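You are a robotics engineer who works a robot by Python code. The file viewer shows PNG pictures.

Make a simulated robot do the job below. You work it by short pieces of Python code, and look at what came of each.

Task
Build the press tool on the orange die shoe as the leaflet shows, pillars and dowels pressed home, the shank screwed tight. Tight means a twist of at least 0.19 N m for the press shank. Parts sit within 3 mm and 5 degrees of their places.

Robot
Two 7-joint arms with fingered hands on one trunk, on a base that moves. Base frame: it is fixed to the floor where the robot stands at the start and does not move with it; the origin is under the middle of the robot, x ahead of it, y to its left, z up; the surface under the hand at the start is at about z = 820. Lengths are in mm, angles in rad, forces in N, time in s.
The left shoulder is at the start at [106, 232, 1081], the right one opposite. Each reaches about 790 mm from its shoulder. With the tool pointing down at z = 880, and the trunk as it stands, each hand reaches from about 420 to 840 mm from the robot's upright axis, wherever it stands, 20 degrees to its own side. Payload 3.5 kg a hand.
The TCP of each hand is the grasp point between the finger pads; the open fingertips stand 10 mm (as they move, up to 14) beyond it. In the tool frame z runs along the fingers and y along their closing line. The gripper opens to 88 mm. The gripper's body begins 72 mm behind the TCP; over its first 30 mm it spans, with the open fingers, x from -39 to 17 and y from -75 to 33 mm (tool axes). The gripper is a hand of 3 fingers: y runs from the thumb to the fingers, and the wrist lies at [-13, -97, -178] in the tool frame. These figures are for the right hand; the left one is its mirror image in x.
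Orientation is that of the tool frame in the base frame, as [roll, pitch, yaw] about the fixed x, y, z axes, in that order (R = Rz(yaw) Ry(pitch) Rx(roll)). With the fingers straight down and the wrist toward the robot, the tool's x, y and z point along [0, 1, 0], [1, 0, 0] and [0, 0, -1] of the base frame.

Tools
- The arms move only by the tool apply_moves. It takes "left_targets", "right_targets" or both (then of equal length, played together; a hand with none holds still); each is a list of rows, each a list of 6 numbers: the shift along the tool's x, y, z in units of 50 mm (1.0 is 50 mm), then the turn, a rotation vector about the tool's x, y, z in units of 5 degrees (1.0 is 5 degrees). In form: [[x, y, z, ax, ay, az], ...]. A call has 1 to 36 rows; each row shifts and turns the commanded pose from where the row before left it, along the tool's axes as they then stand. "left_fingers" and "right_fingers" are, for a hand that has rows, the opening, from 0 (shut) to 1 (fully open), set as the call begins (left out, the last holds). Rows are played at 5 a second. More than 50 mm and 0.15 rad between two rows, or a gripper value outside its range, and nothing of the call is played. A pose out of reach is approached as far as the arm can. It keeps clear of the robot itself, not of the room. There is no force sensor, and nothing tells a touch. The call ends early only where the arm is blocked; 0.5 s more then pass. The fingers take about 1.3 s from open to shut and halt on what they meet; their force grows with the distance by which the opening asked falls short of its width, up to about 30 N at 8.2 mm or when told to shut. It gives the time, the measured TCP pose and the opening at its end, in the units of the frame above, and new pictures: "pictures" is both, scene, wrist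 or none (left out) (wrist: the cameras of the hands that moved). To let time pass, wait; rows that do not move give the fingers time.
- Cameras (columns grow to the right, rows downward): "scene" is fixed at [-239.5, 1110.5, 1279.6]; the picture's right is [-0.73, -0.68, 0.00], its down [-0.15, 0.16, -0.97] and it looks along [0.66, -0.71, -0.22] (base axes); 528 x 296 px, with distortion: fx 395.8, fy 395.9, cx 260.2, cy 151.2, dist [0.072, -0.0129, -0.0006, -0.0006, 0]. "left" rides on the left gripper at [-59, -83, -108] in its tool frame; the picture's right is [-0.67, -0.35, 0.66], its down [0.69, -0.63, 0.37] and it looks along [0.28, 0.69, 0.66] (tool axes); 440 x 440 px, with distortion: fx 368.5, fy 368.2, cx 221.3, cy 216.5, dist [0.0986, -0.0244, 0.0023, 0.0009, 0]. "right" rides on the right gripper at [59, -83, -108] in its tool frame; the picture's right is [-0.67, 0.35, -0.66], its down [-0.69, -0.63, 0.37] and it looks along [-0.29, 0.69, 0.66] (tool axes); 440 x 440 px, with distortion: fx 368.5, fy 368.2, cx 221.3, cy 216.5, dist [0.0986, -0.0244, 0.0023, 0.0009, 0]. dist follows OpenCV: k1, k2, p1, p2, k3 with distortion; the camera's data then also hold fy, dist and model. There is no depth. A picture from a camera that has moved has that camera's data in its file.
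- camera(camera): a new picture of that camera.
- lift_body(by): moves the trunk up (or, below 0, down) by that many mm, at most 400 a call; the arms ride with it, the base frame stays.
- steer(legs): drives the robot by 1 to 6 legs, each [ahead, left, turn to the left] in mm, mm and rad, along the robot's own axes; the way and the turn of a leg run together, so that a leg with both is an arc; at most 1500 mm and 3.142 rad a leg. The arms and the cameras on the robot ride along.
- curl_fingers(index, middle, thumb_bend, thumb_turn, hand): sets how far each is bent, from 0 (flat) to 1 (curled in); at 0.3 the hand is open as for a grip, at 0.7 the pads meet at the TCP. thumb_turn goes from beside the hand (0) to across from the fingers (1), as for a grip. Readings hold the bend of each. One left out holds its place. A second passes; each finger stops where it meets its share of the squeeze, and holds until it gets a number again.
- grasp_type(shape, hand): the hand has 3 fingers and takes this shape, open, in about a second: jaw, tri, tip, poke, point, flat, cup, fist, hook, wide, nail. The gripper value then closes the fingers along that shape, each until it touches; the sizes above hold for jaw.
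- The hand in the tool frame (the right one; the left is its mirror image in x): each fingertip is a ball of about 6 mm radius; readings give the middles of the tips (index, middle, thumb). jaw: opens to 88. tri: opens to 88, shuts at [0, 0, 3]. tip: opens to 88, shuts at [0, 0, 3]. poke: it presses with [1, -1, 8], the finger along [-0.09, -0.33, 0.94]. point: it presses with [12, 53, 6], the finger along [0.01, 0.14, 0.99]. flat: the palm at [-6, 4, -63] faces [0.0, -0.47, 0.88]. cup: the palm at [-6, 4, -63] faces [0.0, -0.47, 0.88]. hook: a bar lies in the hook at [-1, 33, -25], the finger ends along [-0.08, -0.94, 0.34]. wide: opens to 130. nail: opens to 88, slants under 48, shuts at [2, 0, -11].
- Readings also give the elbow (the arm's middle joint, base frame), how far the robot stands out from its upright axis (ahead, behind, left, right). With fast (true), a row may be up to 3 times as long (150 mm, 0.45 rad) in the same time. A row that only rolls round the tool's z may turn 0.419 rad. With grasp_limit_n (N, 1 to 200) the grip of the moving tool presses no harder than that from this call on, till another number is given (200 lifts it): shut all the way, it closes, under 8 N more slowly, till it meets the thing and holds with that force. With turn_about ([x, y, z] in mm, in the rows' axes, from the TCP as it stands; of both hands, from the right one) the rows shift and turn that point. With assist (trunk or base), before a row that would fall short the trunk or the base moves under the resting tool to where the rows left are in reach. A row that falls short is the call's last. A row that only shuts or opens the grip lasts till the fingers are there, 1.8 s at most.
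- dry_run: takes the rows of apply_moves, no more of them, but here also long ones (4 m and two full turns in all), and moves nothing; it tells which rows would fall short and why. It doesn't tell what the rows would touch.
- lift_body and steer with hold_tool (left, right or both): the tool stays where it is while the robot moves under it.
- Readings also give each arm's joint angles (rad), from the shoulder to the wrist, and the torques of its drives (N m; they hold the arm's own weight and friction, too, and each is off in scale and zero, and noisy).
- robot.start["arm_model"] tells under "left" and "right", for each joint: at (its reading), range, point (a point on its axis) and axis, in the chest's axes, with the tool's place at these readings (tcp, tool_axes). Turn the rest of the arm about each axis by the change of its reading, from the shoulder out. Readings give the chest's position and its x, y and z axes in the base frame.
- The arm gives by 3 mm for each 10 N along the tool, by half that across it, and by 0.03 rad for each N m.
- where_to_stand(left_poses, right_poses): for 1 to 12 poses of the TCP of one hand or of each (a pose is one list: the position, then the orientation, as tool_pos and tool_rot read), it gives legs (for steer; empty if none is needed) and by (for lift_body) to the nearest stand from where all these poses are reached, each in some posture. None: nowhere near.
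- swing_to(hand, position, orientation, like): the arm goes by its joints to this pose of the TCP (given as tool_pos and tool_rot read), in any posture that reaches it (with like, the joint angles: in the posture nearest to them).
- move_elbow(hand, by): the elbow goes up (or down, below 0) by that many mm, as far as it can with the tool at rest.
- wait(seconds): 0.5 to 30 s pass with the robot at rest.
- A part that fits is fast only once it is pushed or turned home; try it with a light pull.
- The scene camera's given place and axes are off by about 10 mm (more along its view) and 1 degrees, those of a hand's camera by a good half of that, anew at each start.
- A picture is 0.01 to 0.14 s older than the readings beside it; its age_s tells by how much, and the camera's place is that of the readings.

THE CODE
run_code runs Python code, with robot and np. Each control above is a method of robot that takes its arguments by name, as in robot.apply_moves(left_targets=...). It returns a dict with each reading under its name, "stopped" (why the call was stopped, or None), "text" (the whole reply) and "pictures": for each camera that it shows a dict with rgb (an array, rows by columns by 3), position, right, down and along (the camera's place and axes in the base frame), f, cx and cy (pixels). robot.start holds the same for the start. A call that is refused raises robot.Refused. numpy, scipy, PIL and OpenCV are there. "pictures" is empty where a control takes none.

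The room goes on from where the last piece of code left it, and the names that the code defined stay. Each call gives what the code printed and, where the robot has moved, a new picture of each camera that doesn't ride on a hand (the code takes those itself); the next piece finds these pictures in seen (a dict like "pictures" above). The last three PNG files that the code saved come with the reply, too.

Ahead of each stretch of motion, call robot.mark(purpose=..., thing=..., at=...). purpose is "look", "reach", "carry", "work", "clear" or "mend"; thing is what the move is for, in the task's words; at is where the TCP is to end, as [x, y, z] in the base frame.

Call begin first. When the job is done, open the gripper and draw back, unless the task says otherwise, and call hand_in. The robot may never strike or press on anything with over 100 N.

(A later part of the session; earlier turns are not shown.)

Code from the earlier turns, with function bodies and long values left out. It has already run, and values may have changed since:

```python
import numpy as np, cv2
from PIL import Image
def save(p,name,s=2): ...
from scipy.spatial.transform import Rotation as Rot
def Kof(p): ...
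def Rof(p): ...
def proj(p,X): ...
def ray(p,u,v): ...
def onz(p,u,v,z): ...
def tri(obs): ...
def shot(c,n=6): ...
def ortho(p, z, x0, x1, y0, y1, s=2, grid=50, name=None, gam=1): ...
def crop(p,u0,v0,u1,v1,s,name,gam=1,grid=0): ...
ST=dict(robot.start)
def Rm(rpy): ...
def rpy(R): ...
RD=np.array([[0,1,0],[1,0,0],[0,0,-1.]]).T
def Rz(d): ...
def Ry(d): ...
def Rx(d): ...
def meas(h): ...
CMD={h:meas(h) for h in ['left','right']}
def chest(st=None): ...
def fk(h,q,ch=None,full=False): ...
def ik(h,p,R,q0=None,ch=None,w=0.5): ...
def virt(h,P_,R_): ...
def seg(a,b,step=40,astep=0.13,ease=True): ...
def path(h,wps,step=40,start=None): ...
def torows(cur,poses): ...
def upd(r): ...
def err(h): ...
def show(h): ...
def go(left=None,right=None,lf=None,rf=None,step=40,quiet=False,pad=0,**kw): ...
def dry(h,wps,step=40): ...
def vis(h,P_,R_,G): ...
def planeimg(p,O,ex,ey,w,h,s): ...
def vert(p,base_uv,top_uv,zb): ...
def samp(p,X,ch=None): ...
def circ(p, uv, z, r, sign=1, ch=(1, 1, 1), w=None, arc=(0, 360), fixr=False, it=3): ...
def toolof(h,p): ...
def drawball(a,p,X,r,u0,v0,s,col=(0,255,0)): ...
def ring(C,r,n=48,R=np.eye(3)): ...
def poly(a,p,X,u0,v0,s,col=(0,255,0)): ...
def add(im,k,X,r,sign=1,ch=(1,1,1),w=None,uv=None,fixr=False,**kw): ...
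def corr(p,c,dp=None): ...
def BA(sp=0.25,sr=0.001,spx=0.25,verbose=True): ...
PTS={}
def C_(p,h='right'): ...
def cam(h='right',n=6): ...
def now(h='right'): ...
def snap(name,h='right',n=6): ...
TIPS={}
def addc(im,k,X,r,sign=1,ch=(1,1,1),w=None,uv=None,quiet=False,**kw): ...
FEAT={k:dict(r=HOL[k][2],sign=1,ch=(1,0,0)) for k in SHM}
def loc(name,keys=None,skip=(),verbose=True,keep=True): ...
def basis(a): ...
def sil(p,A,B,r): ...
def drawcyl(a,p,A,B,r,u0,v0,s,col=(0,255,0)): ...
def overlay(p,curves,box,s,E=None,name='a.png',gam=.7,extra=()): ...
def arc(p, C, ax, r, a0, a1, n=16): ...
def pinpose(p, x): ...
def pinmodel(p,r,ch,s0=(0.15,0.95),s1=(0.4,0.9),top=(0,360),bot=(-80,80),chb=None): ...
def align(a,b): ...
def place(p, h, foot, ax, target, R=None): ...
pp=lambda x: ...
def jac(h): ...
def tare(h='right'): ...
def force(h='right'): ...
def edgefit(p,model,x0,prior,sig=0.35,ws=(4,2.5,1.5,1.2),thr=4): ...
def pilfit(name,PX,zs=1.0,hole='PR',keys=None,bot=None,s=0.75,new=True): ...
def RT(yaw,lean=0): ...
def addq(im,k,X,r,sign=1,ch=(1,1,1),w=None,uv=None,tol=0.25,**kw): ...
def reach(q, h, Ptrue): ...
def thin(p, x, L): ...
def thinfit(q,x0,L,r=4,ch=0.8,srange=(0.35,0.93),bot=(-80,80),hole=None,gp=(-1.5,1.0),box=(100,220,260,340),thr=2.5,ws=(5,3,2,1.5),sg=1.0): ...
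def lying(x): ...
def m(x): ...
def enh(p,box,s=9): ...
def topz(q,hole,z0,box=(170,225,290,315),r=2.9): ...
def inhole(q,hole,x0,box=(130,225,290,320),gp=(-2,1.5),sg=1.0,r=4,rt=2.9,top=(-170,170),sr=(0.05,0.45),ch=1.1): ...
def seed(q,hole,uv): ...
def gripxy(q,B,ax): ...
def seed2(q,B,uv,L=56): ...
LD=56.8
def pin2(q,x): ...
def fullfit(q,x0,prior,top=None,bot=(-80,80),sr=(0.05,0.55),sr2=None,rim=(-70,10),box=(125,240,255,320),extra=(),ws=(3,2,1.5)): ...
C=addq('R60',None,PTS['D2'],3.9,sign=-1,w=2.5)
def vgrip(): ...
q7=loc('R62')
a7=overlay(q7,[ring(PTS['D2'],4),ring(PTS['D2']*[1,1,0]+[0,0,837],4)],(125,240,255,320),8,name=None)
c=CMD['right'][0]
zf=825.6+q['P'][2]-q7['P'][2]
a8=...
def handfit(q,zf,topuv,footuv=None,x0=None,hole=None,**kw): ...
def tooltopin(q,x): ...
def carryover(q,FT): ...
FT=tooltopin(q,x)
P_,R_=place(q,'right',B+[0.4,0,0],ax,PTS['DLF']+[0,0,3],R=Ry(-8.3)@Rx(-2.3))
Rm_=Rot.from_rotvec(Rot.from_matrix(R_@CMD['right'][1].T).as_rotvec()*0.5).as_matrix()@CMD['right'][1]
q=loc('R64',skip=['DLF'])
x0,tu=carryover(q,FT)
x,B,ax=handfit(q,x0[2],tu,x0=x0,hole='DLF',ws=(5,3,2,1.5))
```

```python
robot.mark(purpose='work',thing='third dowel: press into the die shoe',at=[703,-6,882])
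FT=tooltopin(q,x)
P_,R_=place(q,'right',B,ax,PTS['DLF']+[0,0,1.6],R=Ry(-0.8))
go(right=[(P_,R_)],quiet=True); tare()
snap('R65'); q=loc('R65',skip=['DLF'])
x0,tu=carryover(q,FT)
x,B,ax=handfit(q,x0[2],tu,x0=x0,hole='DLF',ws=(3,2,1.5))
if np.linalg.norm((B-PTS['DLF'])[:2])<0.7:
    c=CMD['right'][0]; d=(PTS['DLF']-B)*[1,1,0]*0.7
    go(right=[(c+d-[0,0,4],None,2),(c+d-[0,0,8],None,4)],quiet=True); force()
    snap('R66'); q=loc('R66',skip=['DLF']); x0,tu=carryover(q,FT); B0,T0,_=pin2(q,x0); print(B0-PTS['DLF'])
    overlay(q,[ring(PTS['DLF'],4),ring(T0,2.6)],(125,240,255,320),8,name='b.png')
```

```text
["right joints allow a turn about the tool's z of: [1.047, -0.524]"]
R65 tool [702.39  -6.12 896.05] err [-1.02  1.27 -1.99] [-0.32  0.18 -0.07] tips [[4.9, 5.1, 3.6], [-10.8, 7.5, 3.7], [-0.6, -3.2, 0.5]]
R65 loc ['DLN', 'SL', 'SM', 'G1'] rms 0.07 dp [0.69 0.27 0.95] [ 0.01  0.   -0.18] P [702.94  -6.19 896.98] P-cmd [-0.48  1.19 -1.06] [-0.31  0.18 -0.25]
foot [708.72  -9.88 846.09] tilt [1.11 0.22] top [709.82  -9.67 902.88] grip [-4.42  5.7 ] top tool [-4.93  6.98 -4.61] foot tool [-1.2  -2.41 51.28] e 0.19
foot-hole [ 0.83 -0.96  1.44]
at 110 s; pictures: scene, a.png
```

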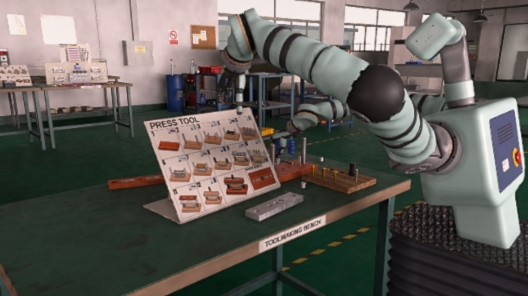

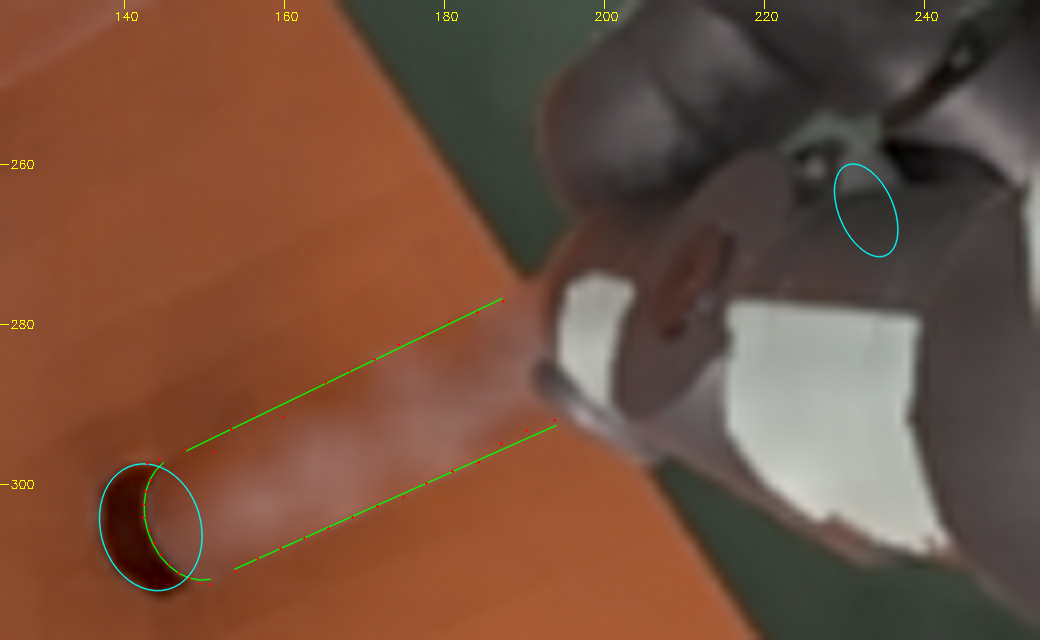

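```python
FT=tooltopin(q,x); c=CMD['right'][0]; d=np.array([-0.5,0.6,0])
go(right=[(c+d-[0,0,0.5],None),(c+d-[0,0,5],None,1.6)],quiet=True); force()
snap('R66'); q=loc('R66',skip=['DLF']); x0,tu=carryover(q,FT); B0,T0,_=pin2(q,x0); print(B0-PTS['DLF'])
overlay(q,[ring(PTS['DLF'],4),ring(T0,2.6)],(125,240,255,320),8,name='b.png')
```

```text
["right joints allow a turn about the tool's z of: [1.047, -0.524]"]
force on thing ~ [-0.4 -0.7  0.4] dtau [-0.42  0.97  0.05  0.22 -0.01  0.01  0.04]
R66 tool [701.68  -7.15 892.3 ] err [-1.23 -0.36 -0.74] [-0.28  0.18 -0.06] tips [[4.9, 5.1, 3.6], [-10.8, 7.5, 3.7], [-0.6, -3.2, 0.5]]
R66 loc ['DLN', 'SL', 'SM', 'G1'] rms 0.07 dp [ 0.55  1.26 -0.  ] [-0.   -0.06 -0.09] P [702.27  -6.06 892.43] P-cmd [-0.64  0.72 -0.61] [-0.28  0.12 -0.15]
[ 0.22 -0.8  -3.11]
at 112 s; pictures: scene, b.png
```

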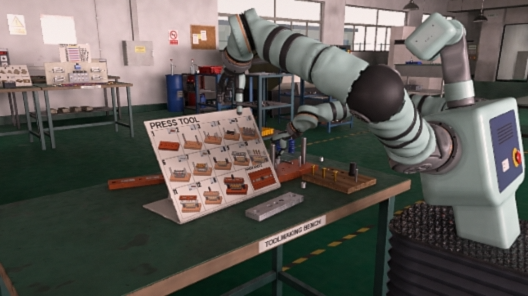

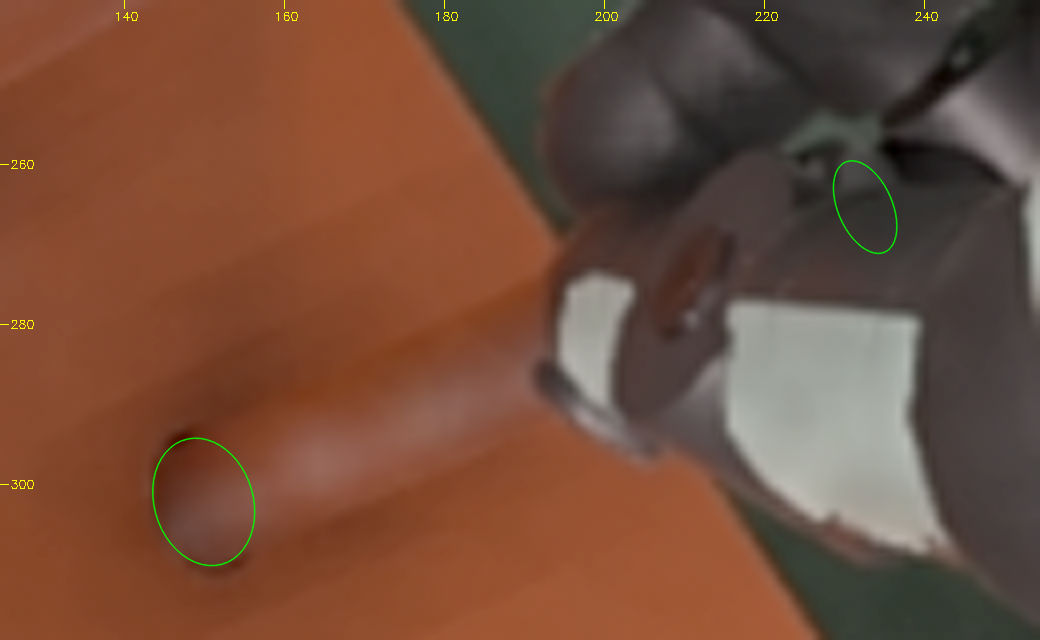

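```python
c=CMD['right'][0]; d=(PTS['DLF']-T0)*[1,1,0]; print(d)
go(right=[(c+d-[0,0,2],None),(c+d-[0,0,18.5],None,3.4)],quiet=True); force()
snap('R67'); q=loc('R67',skip=['DLF']); x0,tu=carryover(q,FT); B0,T0,_=pin2(q,x0); print(B0-PTS['DLF'],T0)
overlay(q,[ring(PTS['DLF'],4),ring(T0,2.6)],(135,230,265,320),8,name='b.png',extra=[ring(PTS['DLF']+[0,0,40.3],2.6)])
```

```text
[-1.26  0.61 -0.  ]
["right joints allow a turn about the tool's z of: [1.047, -0.524]"]
force on thing ~ [ 0.5  0.8 -2.6] dtau [-1.69 -0.36 -0.63  0.69  0.14 -0.01  0.05]
R67 tool [701.15  -6.1  874.24] err [-0.5   0.07 -0.3 ] [-0.24  0.15 -0.18] tips [[3.8, 7.4, 3.0], [-10.1, 2.3, 1.5], [-2.1, -8.0, 3.4]]
R67 loc ['DLN', 'SL', 'SM', 'G1'] rms 0.04 dp [0.53 0.54 0.1 ] [ 0.05 -0.01  0.02] P [701.72  -5.42 874.33] P-cmd [ 0.07  0.75 -0.21] [-0.19  0.13 -0.16]
[ -0.34  -0.08 -21.22] [708.6   -8.9  880.22]
at 113 s; pictures: scene, b.png
```

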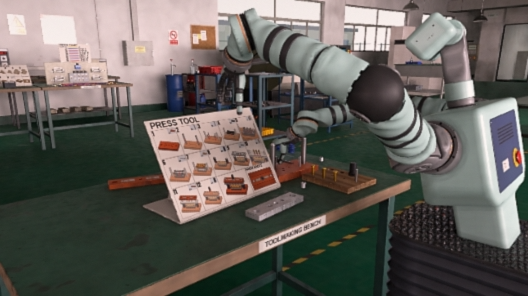

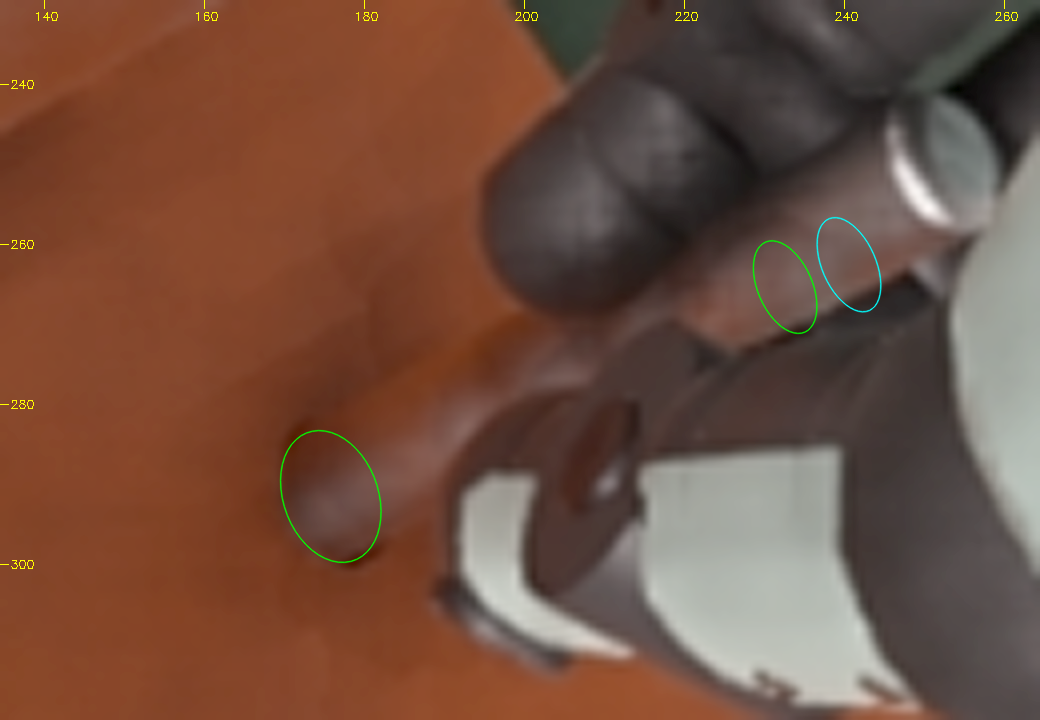

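```python
c=CMD['right'][0]
RK=Rz(10)@Ry(-19)@Rx(5)@RD; print(RK@np.array([-0.09,-0.33,0.94]))
RK=align(RK@np.array([-0.09,-0.33,0.94])/np.linalg.norm([-0.09,-0.33,0.94]),np.array([0,0,-1.]))@RK
PK=np.array([1,-1,8.])
g=np.r_[PTS['DLF'][:2],912]-RK@PK
robot.mark(purpose='reach',thing='third dowel: its top, to press it home',at=g.tolist())
go(right=[(c,None),(c,None),(c+[0,0,22],None,12),(g,RK,15)],rf=0.25,quiet=True)
upd(robot.grasp_type(shape='poke',hand='right'))
snap('R68'); q=loc('R68',skip=['DLF']); print(ST['right_bend'],ST['right_gripper_width'])
a=overlay(q,[ring(PTS['DLF'],4),ring(PTS['DLF']+[0,0,48],2.6)],(90,200,290,340),6,name=None)
for t in TIPS['R68']: drawball(a,q,q['P']+q['R']@t,5,90,200,6,(255,255,0))
Image.fromarray(a).save('a.png')
```

```text
[-0.   -0.01 -1.  ]
["right joints allow a turn about the tool's z of: [1.571, -0.524]"]
R68 tool [706.15 -10.01 917.59] err [-0.42  0.93 -2.17] [-0.36 -0.16 -0.03] tips [[1.9, 4.5, 4.5], [-8.6, -2.5, -35.8], [9.5, 2.2, -32.0]]
R68 loc ['DLN', 'SL', 'G1'] rms 0.07 dp [0.1  0.34 0.59] [-0.03 -0.06 -0.03] P [706.32  -9.77 918.33] P-cmd [-0.25  1.17 -1.43] [-0.39 -0.22 -0.06]
[0.7, 0.9, 1.0, 0.94] 0.2
at 118 s; pictures: scene, a.png
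```

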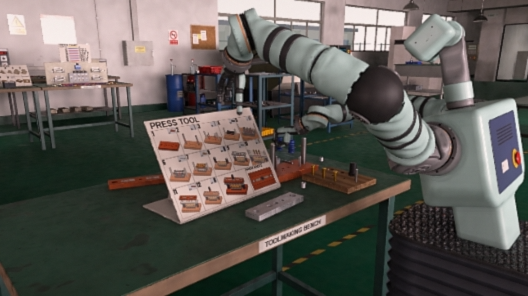

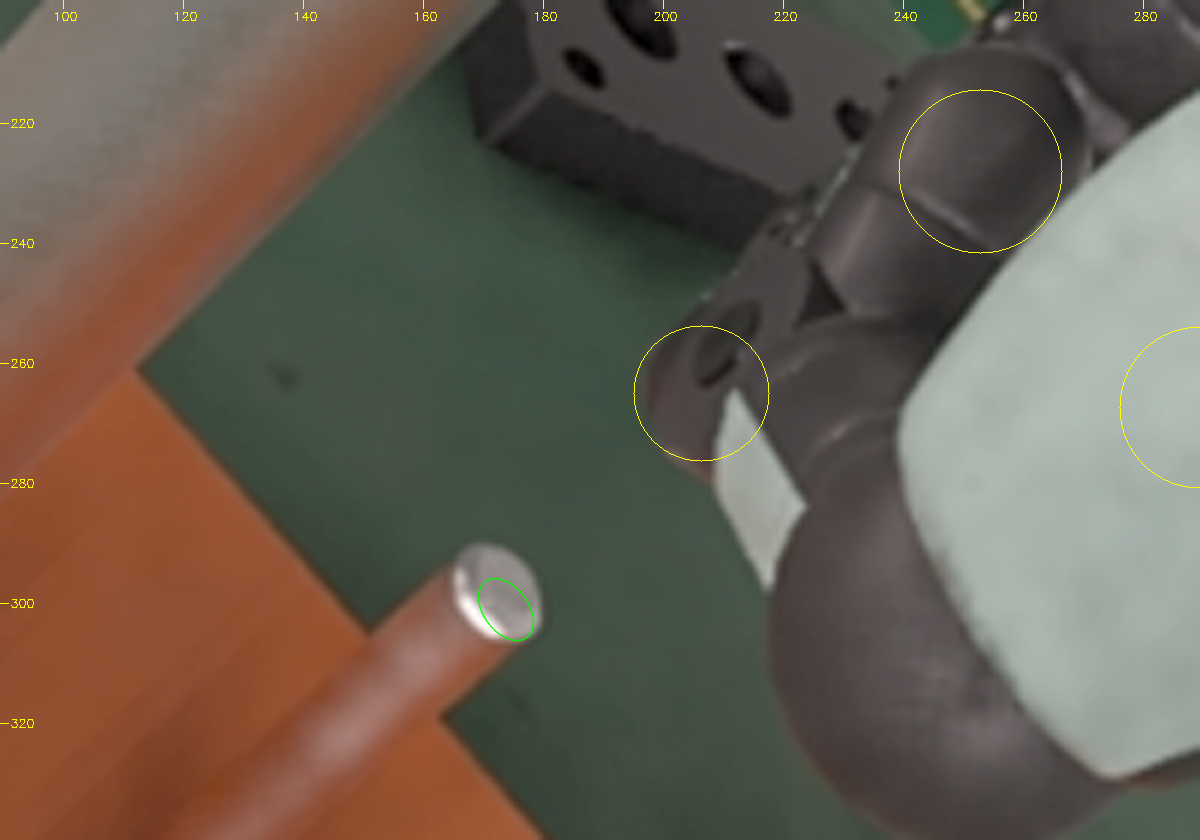

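```python
x=inhole(q,'DLF',seed(q,'DLF',(173,297.5)),gp=None,box=(90,260,230,380),sr=(0.15,0.8),rt=2.6,ch=1.3)
TOP=PTS['DLF']+x[2]*np.array([x[0],x[1],1]); print(TOP)
PK=np.array([1.6,4.0,3.5])
aim=np.r_[0.5*(TOP[:2]+PTS['DLF'][:2]),TOP[2]+4.5]
c=reach(q,'right',aim-q['R']@PK); tare()
robot.mark(purpose='work',thing='third dowel: press home from the top',at=(c-[0,0,12]).tolist())
go(right=[(c+[0,0,3],None,10),(c-[0,0,12],None,3)],pad=1); force()
snap('R69'); q=loc('R69',skip=['DLF']); print(ST['right_bend'],'ball',q['P']+q['R']@TIPS['R69'][0])
a=overlay(q,[ring(PTS['DLF'],4),ring(PTS['DLF']+[0,0,40.3],2.6),ring(PTS['DLF']+[0,0,37],2.6)],(90,220,250,360),7,name='b.png')
```

```text
tilt [-0.73  1.82] top [707.24  -7.32 895.01] out 50.4 depth 5.6 e 0.27
[707.24  -7.32 895.04]
right t 119.7 pos [701.4 -12.1 893.9] err [-1.93 -0.1   3.1 ] deg [-0.17 -0.33 -0.15] w 0.2 q [ 1.72  0.69 -1.42  1.42 -2.75  1.02 -2.05]
["right joints allow a turn about the tool's z of: [1.571, -0.524]"]
force on thing ~ [-0.4 -0.4 -8.3] dtau [-6.03 -1.02 -3.22  0.68  0.69  0.63 -0.16]
R69 tool [702.44 -11.57 894.04] err [-0.89  0.43  3.24] [-0.24 -0.3  -0.04] tips [[1.5, -1.3, 1.7], [-8.6, -2.9, -39.1], [4.5, -1.9, -33.8]]
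R69 loc ['DLN', 'SL'] rms 0.01 dp [ 0.16  0.01 -0.05] [ 0.01 -0.    0.  ] P [702.6  -11.54 893.99] P-cmd [-0.73  0.46  3.19] [-0.24 -0.3  -0.04]
[0.71, 0.93, 1.0, 1.0] ball [701.62 -10.04 892.08]
at 120 s; pictures: scene, a.png, b.png
```

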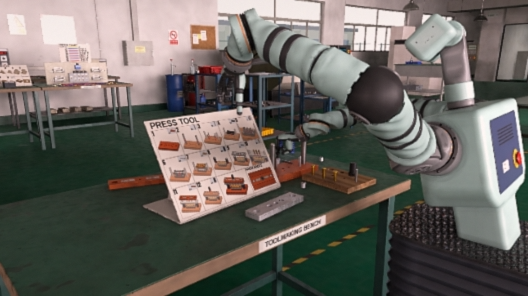

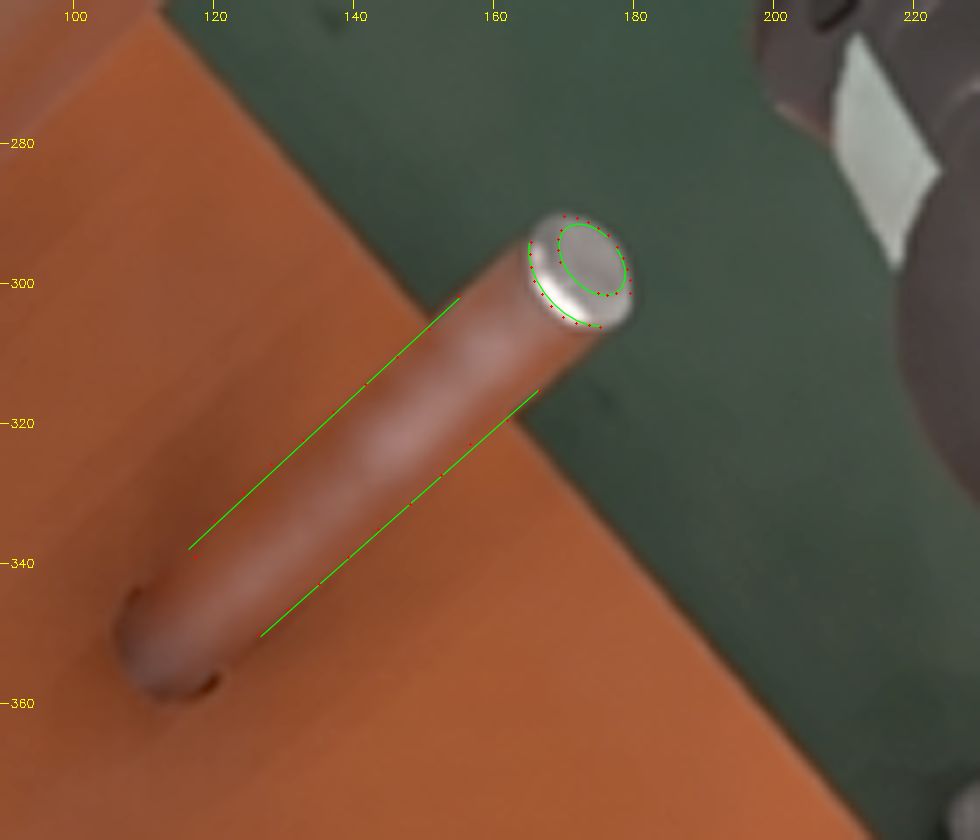

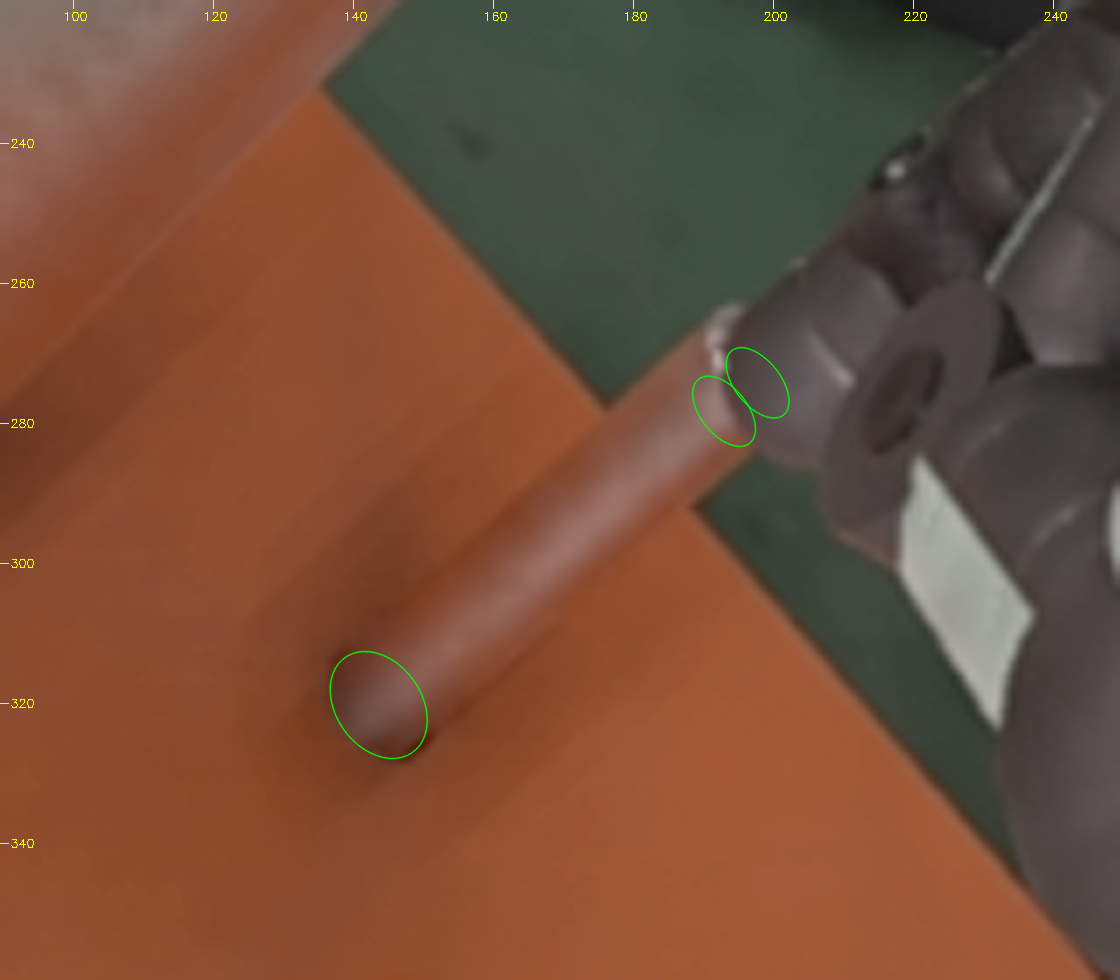

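```python
PK=np.array([1.3,-1.0,2.0])
aim=np.r_[PTS['DLF'][:2]+[0,0.4],895.5]
c=reach(q,'right',aim-q['R']@PK)+[-0.3,0,3.2+1.0]   # the arm's give under load is gone once lifted
print(c-CMD['right'][0])
go(right=[(CMD['right'][0]+[0,0,6],None),(c,None)],quiet=True)
snap('R70'); q=loc('R70',skip=['DLF']); print('ball',q['P']+q['R']@TIPS['R70'][0],q['P']+q['R']@PK); tare()
a=overlay(q,[ring(PTS['DLF'],4),ring(PTS['DLF']+[0,0,40.3],2.6),ring(PTS['DLF']+[0,0,37],2.6)],(90,220,250,360),7,name=None)
drawball(a,q,q['P']+q['R']@PK,5,90,220,7,(255,255,0)); Image.fromarray(a).save('a.png')
```

```text
[5.55 1.62 7.81]
["right joints allow a turn about the tool's z of: [1.396, -0.524]"]
R70 tool [709.19  -9.86 896.3 ] err [ 0.3   0.53 -2.31] [-0.34 -0.17  0.02] tips [[1.5, -1.3, 1.7], [-8.6, -2.9, -39.1], [4.8, -3.6, -33.8]]
R70 loc ['DLN', 'SL', 'G1'] rms 0.03 dp [-0.37 -0.14  0.08] [-0.04 -0.04  0.1 ] P [708.92  -9.83 896.49] P-cmd [ 0.03  0.56 -2.13] [-0.38 -0.21  0.12]
ball [707.93  -8.33 894.58] [708.35  -8.43 894.38]
at 120 s; pictures: scene, a.png
```

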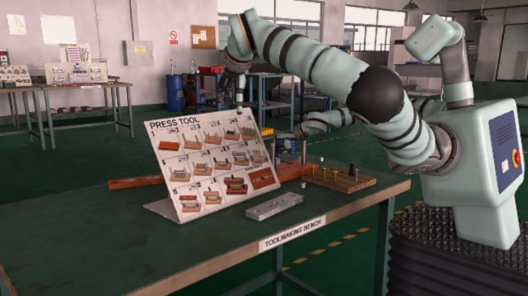

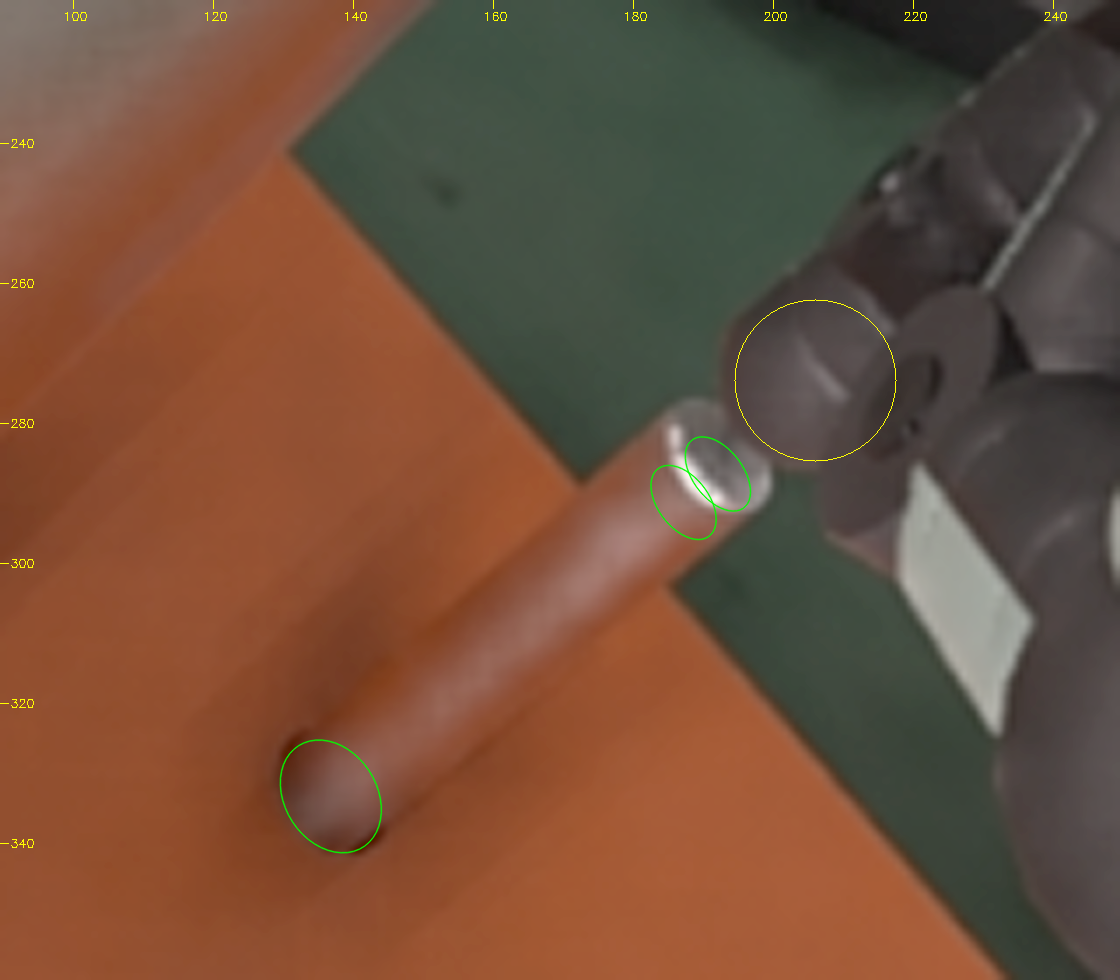

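```python
c=CMD['right'][0]
go(right=[(c+[0.3,0,-5],None,2.5),(c+[0.8,0,-14],None,3)],pad=1); force()
snap('R71'); q=loc('R71',skip=['DLF']); print('ball',q['P']+q['R']@TIPS['R71'][0],q['P']+q['R']@PK)
a=overlay(q,[ring(PTS['DLF'],4),ring(PTS['DLF']+[0,0,39],4),ring(PTS['DLF']+[0,0,35.7],4)],(120,230,250,340),8,name=None)
Image.fromarray(a).save('a.png')
```

```text
right t 122.5 pos [709.1  -9.4 888.2] err [-0.59  0.98  3.59] deg [-0.22 -0.39 -0.1 ] w 0.2 q [ 1.71  0.67 -1.42  1.38 -2.74  0.99 -2.05]
["right joints allow a turn about the tool's z of: [1.396, -0.524]"]
force on thing ~ [ 0.5  0.1 -8.6] dtau [-5.67 -1.38 -3.17  0.37  0.63  0.66 -0.16]
R71 tool [709.39  -9.68 887.48] err [-0.29  0.7   2.86] [-0.34 -0.25  0.01] tips [[2.5, 0.1, 2.1], [-8.6, -2.9, -39.1], [4.8, -3.6, -33.8]]
R71 loc ['DLN', 'SL'] rms 0.02 dp [-0.33 -0.09  0.06] [-0.02  0.01 -0.01] P [709.05  -9.81 887.53] P-cmd [-0.63  0.57  2.91] [-0.35 -0.25  0.01]
ball [709.3   -7.05 885.8 ] [708.49  -8.42 885.42]
at 122 s; pictures: scene, a.png
```

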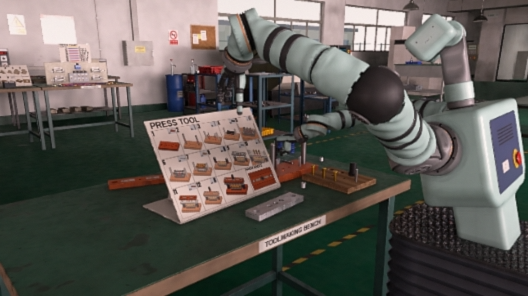

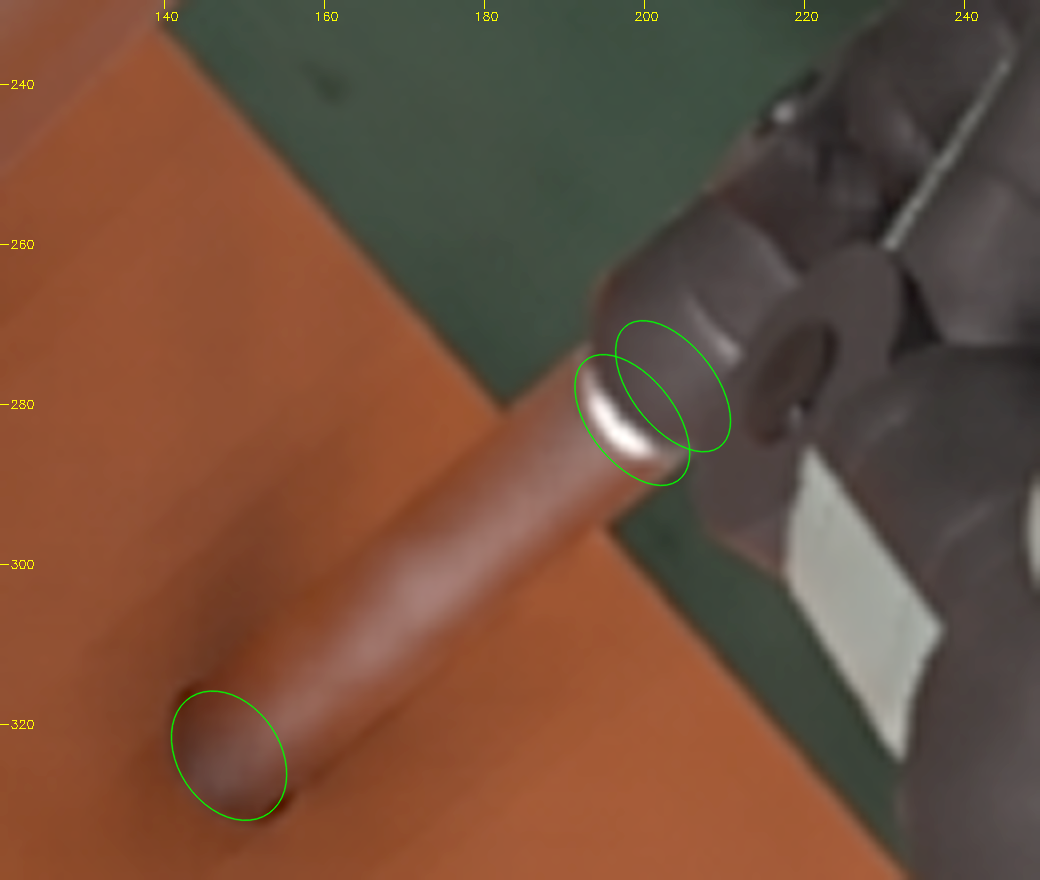

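```python
c=CMD['right'][0]
go(right=[(c+[0.2,-0.3,-7],None,2.4)],pad=1); force()
snap('R72'); q=loc('R72',skip=['DLF']); print('ball',q['P']+q['R']@TIPS['R72'][0],q['P']+q['R']@PK)
a=overlay(q,[ring(PTS['DLF'],4),ring(PTS['DLF']+[0,0,39],4),ring(PTS['DLF']+[0,0,35.7],4)],(120,230,250,340),8)
```

```text
right t 123.7 pos [707. -10. 887.] err [-2.89  0.68  9.39] deg [-0.08 -0.77 -0.08] w 0.2 q [ 1.7   0.67 -1.42  1.38 -2.76  0.99 -2.04]
["right joints allow a turn about the tool's z of: [1.396, -0.524]"]
force on thing ~ [  2.3   0.6 -19.3] dtau [-12.59  -3.14  -6.74   0.24   1.52   1.36  -0.4 ]
R72 tool [706.63  -9.65 886.53] err [-3.26  1.04  8.91] [-0.13 -0.65 -0.01] tips [[1.7, 2.4, 3.0], [-8.6, -2.9, -39.1], [4.8, -2.6, -33.6]]
R72 loc ['DLN', 'SL'] rms 0.04 dp [ 0.51 -0.18  0.1 ] [-0.01 -0.03  0.04] P [707.2   -9.76 886.71] P-cmd [-2.69  0.92  9.1 ] [-0.14 -0.68  0.02]
ball [710.03  -7.27 884.86] [706.64  -8.36 884.61]
at 124 s; pictures: scene, a.png
```

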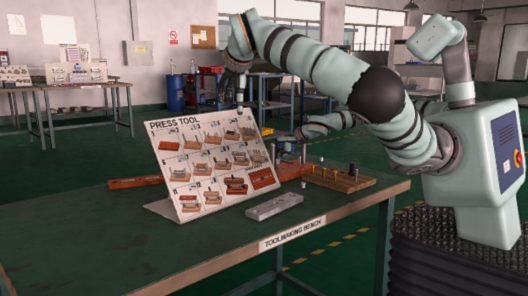

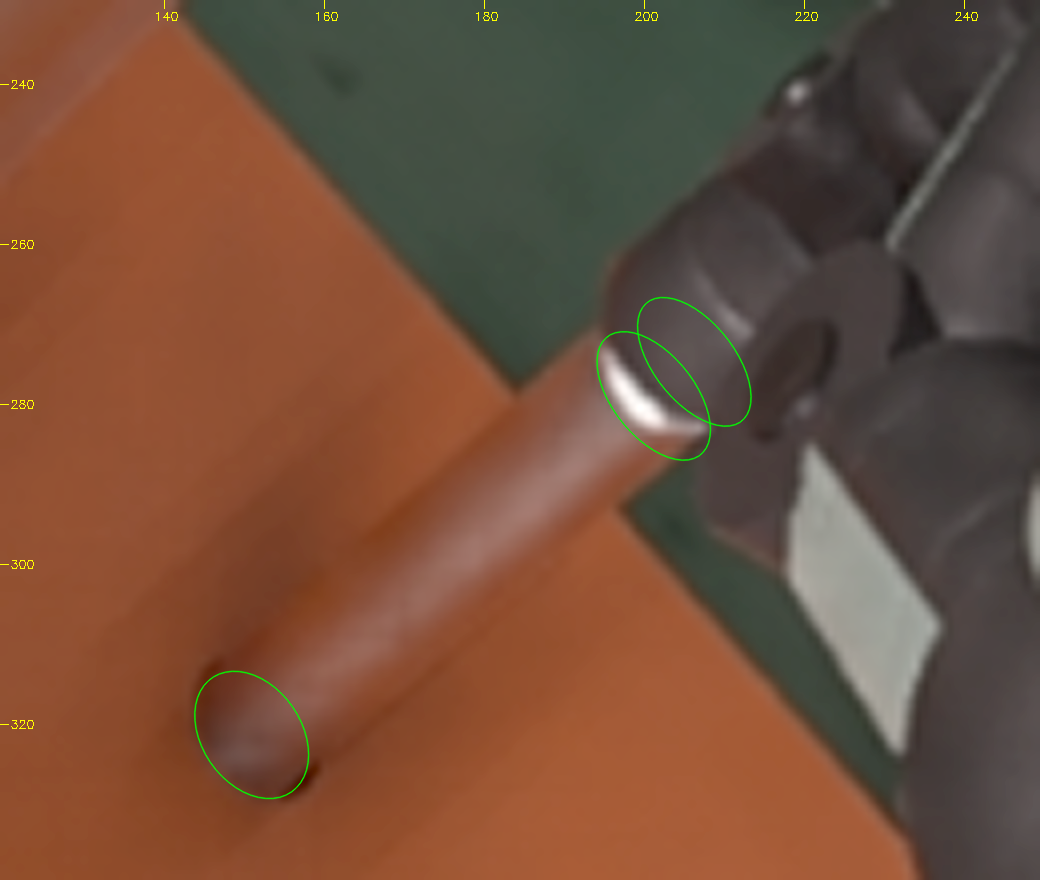

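```python
del FEAT['DLF']
c=CMD['right'][0]
RK2=Rz(12)@Ry(-18)@Rx(1)@RD
PK=np.array([1.5,-0.5,2.0])
g=np.r_[PTS['DRN'][:2],894]-RK2@PK+[0.3,-0.7,2]
robot.mark(purpose='work',thing='second dowel: press home from the top',at=(g-[0,0,10]).tolist())
go(right=[(c+[-1,0,14],None,8),(c+[-8,-8,24],None),(g+[-4,10,8],RK2,30),(g,RK2,8)],quiet=True); tare()
snap('R73'); q=loc('R73'); print('ball',q['P']+q['R']@TIPS['R73'][0],q['P']+q['R']@PK)
a=overlay(q,[ring(PTS['DRN'],4),ring(PTS['DRN']+[0,0,39],4),ring(PTS['DRN']+[0,0,36.6],4)],(110,230,250,350),8,name=None)
drawball(a,q,q['P']+q['R']@PK,5,110,230,8,(255,255,0)); Image.fromarray(a).save('a.png')
```

```text
["right joints allow a turn about the tool's z of: [2.443, -0.524]"]
R73 tool [660.09 -96.33 896.52] err [-1.6   0.62 -1.51] [-0.13 -0.06 -0.38] tips [[1.2, -1.3, 1.1], [-8.6, -2.9, -39.1], [5.1, -2.7, -33.7]]
R73 loc ['DLN', 'SL', 'SM', 'SR'] rms 0.04 dp [ 0.17 -0.13  0.6 ] [-0.07 -0.05  0.05] P [660.36 -96.44 897.28] P-cmd [-1.33  0.51 -0.75] [-0.2  -0.12 -0.33]
ball [659.23 -95.43 895.85] [660.19 -94.91 895.24]
at 126 s; pictures: scene, a.png
```

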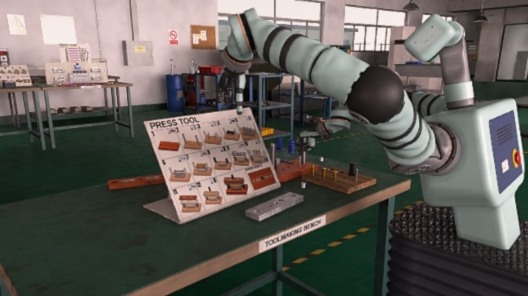

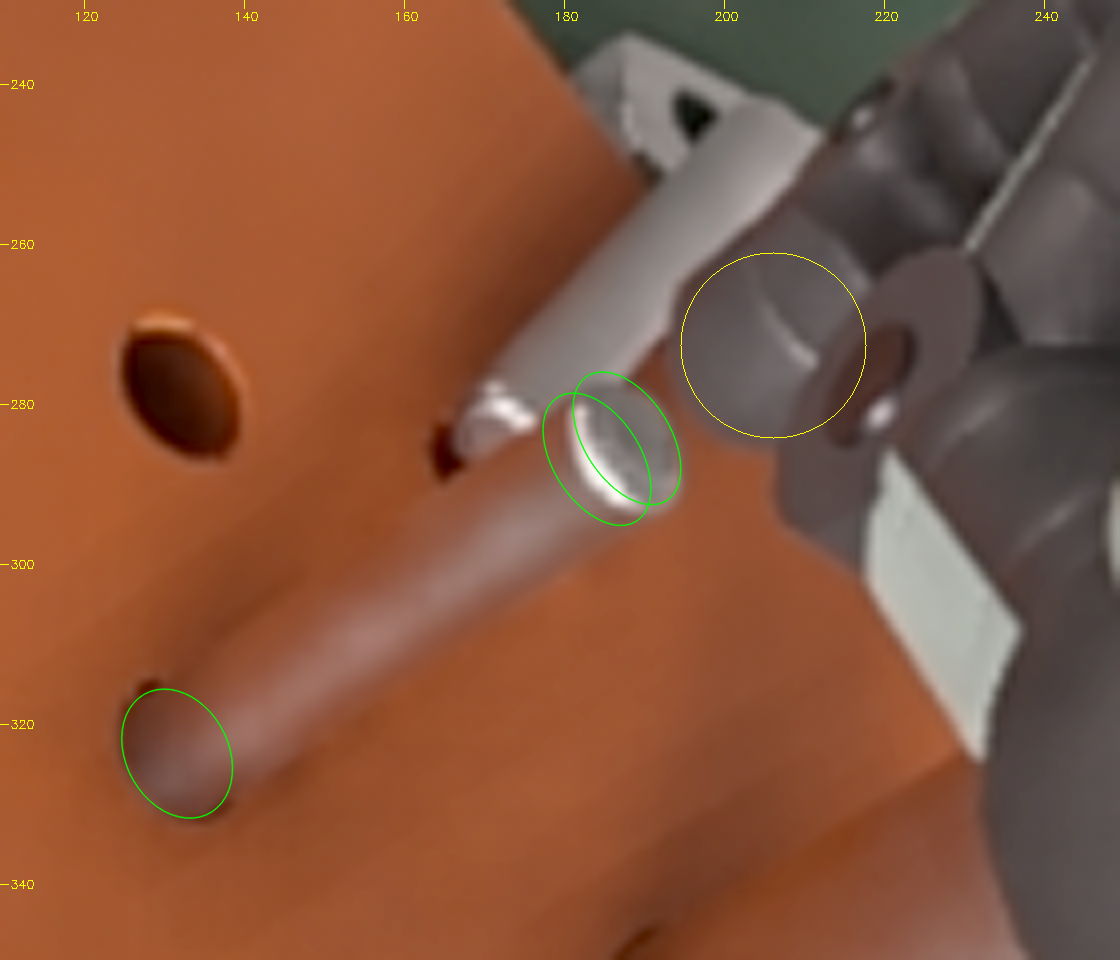

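```python
c=CMD['right'][0]
go(right=[(c+[0.9,0,-6],None,3),(c+[1.2,-0.2,-19],None,3.3)],pad=1); force()
snap('R74'); q=loc('R74'); print('ball',q['P']+q['R']@TIPS['R74'][0],q['P']+q['R']@PK)
a=overlay(q,[ring(PTS['DRN'],4),ring(PTS['DRN']+[0,0,39],4),ring(PTS['DRN']+[0,0,36.6],4)],(110,230,250,350),8)
```

```text
right t 127.5 pos [661.1 -96.6 885.6] err [-1.79  0.55  6.57] deg [ 0.05 -0.66 -0.28] w 0.2 q [ 1.68  0.96 -1.47  1.73 -2.8   1.04 -2.04]
["right joints allow a turn about the tool's z of: [2.443, -0.524]"]
force on thing ~ [  2.8   1.3 -18.1] dtau [-12.14  -2.79  -6.32   0.81   1.34   0.94  -0.19]
R74 tool [661.49 -94.79 886.26] err [-1.4   2.36  7.23] [-0.07 -0.61 -0.26] tips [[1.0, 2.9, 2.6], [-8.6, -2.9, -39.1], [4.9, -1.9, -33.7]]
R74 loc ['DLN', 'SL', 'SM', 'SR', 'G1'] rms 0.07 dp [ 0.15 -0.37  0.09] [-0.08 -0.01 -0.21] P [661.55 -95.77 886.42] P-cmd [-1.34  1.38  7.39] [-0.15 -0.62 -0.47]
ball [664.84 -94.04 884.89] [661.39 -94.24 884.38]
at 128 s; pictures: scene, a.png
```

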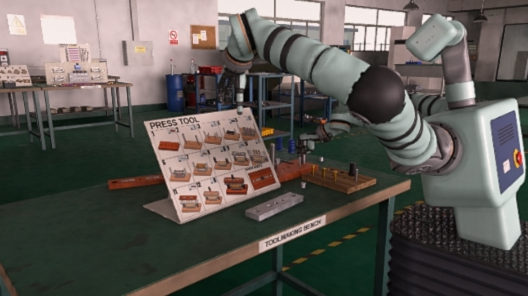

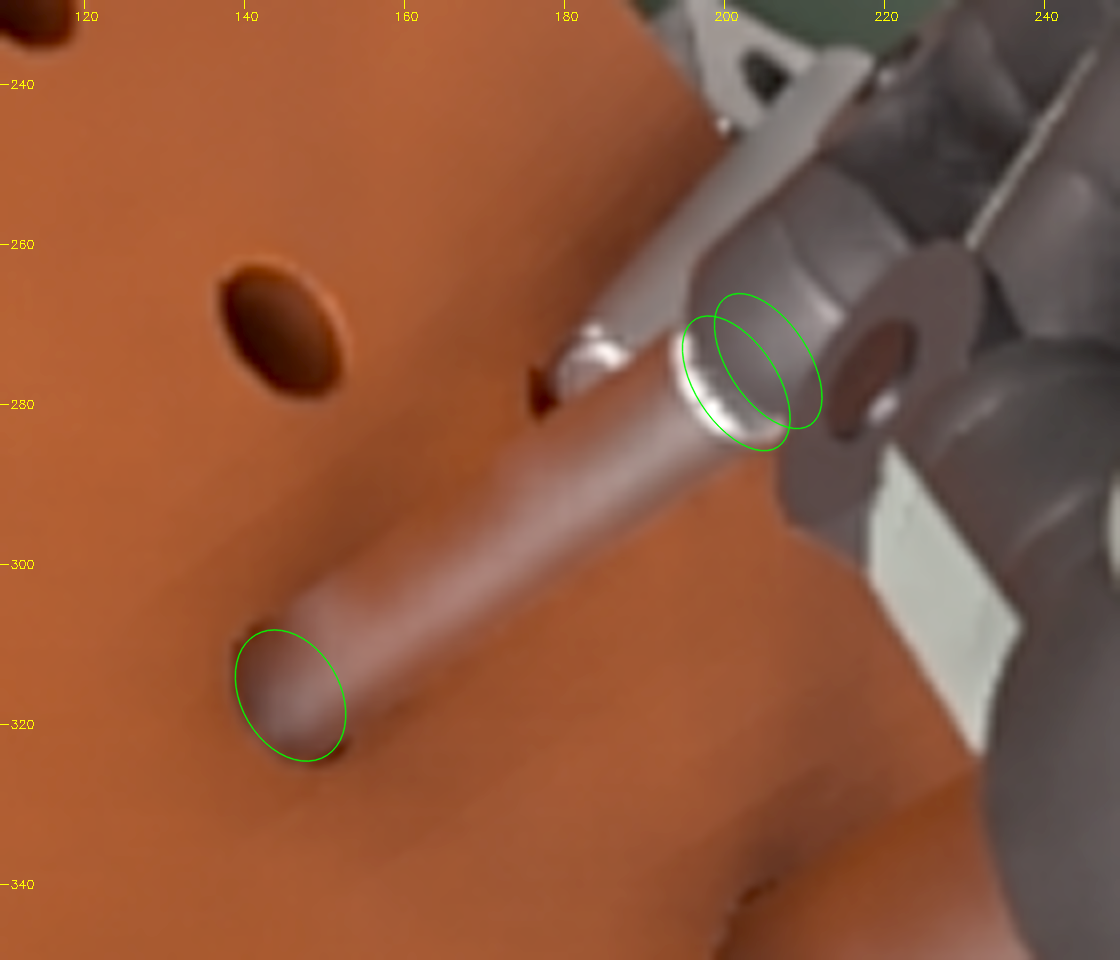

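```python
c=CMD['right'][0]
RD4=Rx(0.3)@RT(-3,0)
g=PTS['D1']-RD4@np.array([-3,2.5,0]); g[2]=877
print(dry('right',[(g+[0,0,30],RD4),(g,RD4)],step=49))
robot.mark(purpose='clear',thing='second dowel',at=[640,-90,915])
go(right=[(c+[-1,0,14],None,8),([630,-88,922],None,25)],quiet=True)
robot.mark(purpose='reach',thing='fourth dowel',at=g.tolist())
upd(robot.grasp_type(shape='jaw',hand='right'))
go(right=[(g+[14,0,36],RD4,42),(g+[0,-0.8,22],RD4)],rf=0.22)
snap('R75'); q=loc('R75')
overlay(q,[ring(PTS['D1'],4)],(0,0,440,440),2.5)
```

```text
every row is in reach
right fingertips at the last pose, as now bent (base frame): [[414.0, -86.0, 873.0], [409.0, -96.0, 915.0], [410.0, -83.0, 910.0]]
["right joints allow a turn about the tool's z of: [5.76, -0.698]"]
right t 131.4 pos [412.6 -87.5 897.2] err [-0.31  1.73 -1.8 ] deg [-0.3  -0.09  0.03] w 22.0 q [ 1.93  0.99 -1.52  2.48 -2.71  1.9  -1.73]
["right joints allow a turn about the tool's z of: [5.411, -1.222]"]
R75 tool [413.37 -86.79 897.02] err [ 0.47  2.44 -1.98] [-0.45 -0.04 -0.01] tips [[5.2, 15.9, 3.3], [-8.9, 16.8, 3.3], [0.0, -16.9, 1.6]]
R75 loc ['DLN', 'SL', 'SM', 'SR', 'D1', 'P2'] rms 0.16 dp [-1.04 -0.6   0.6 ] [0.03 0.1  0.02] P [412.16 -87.3  897.44] P-cmd [-0.75  1.93 -1.56] [-0.42  0.06  0.  ]
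at 131 s; pictures: scene, a.png
```

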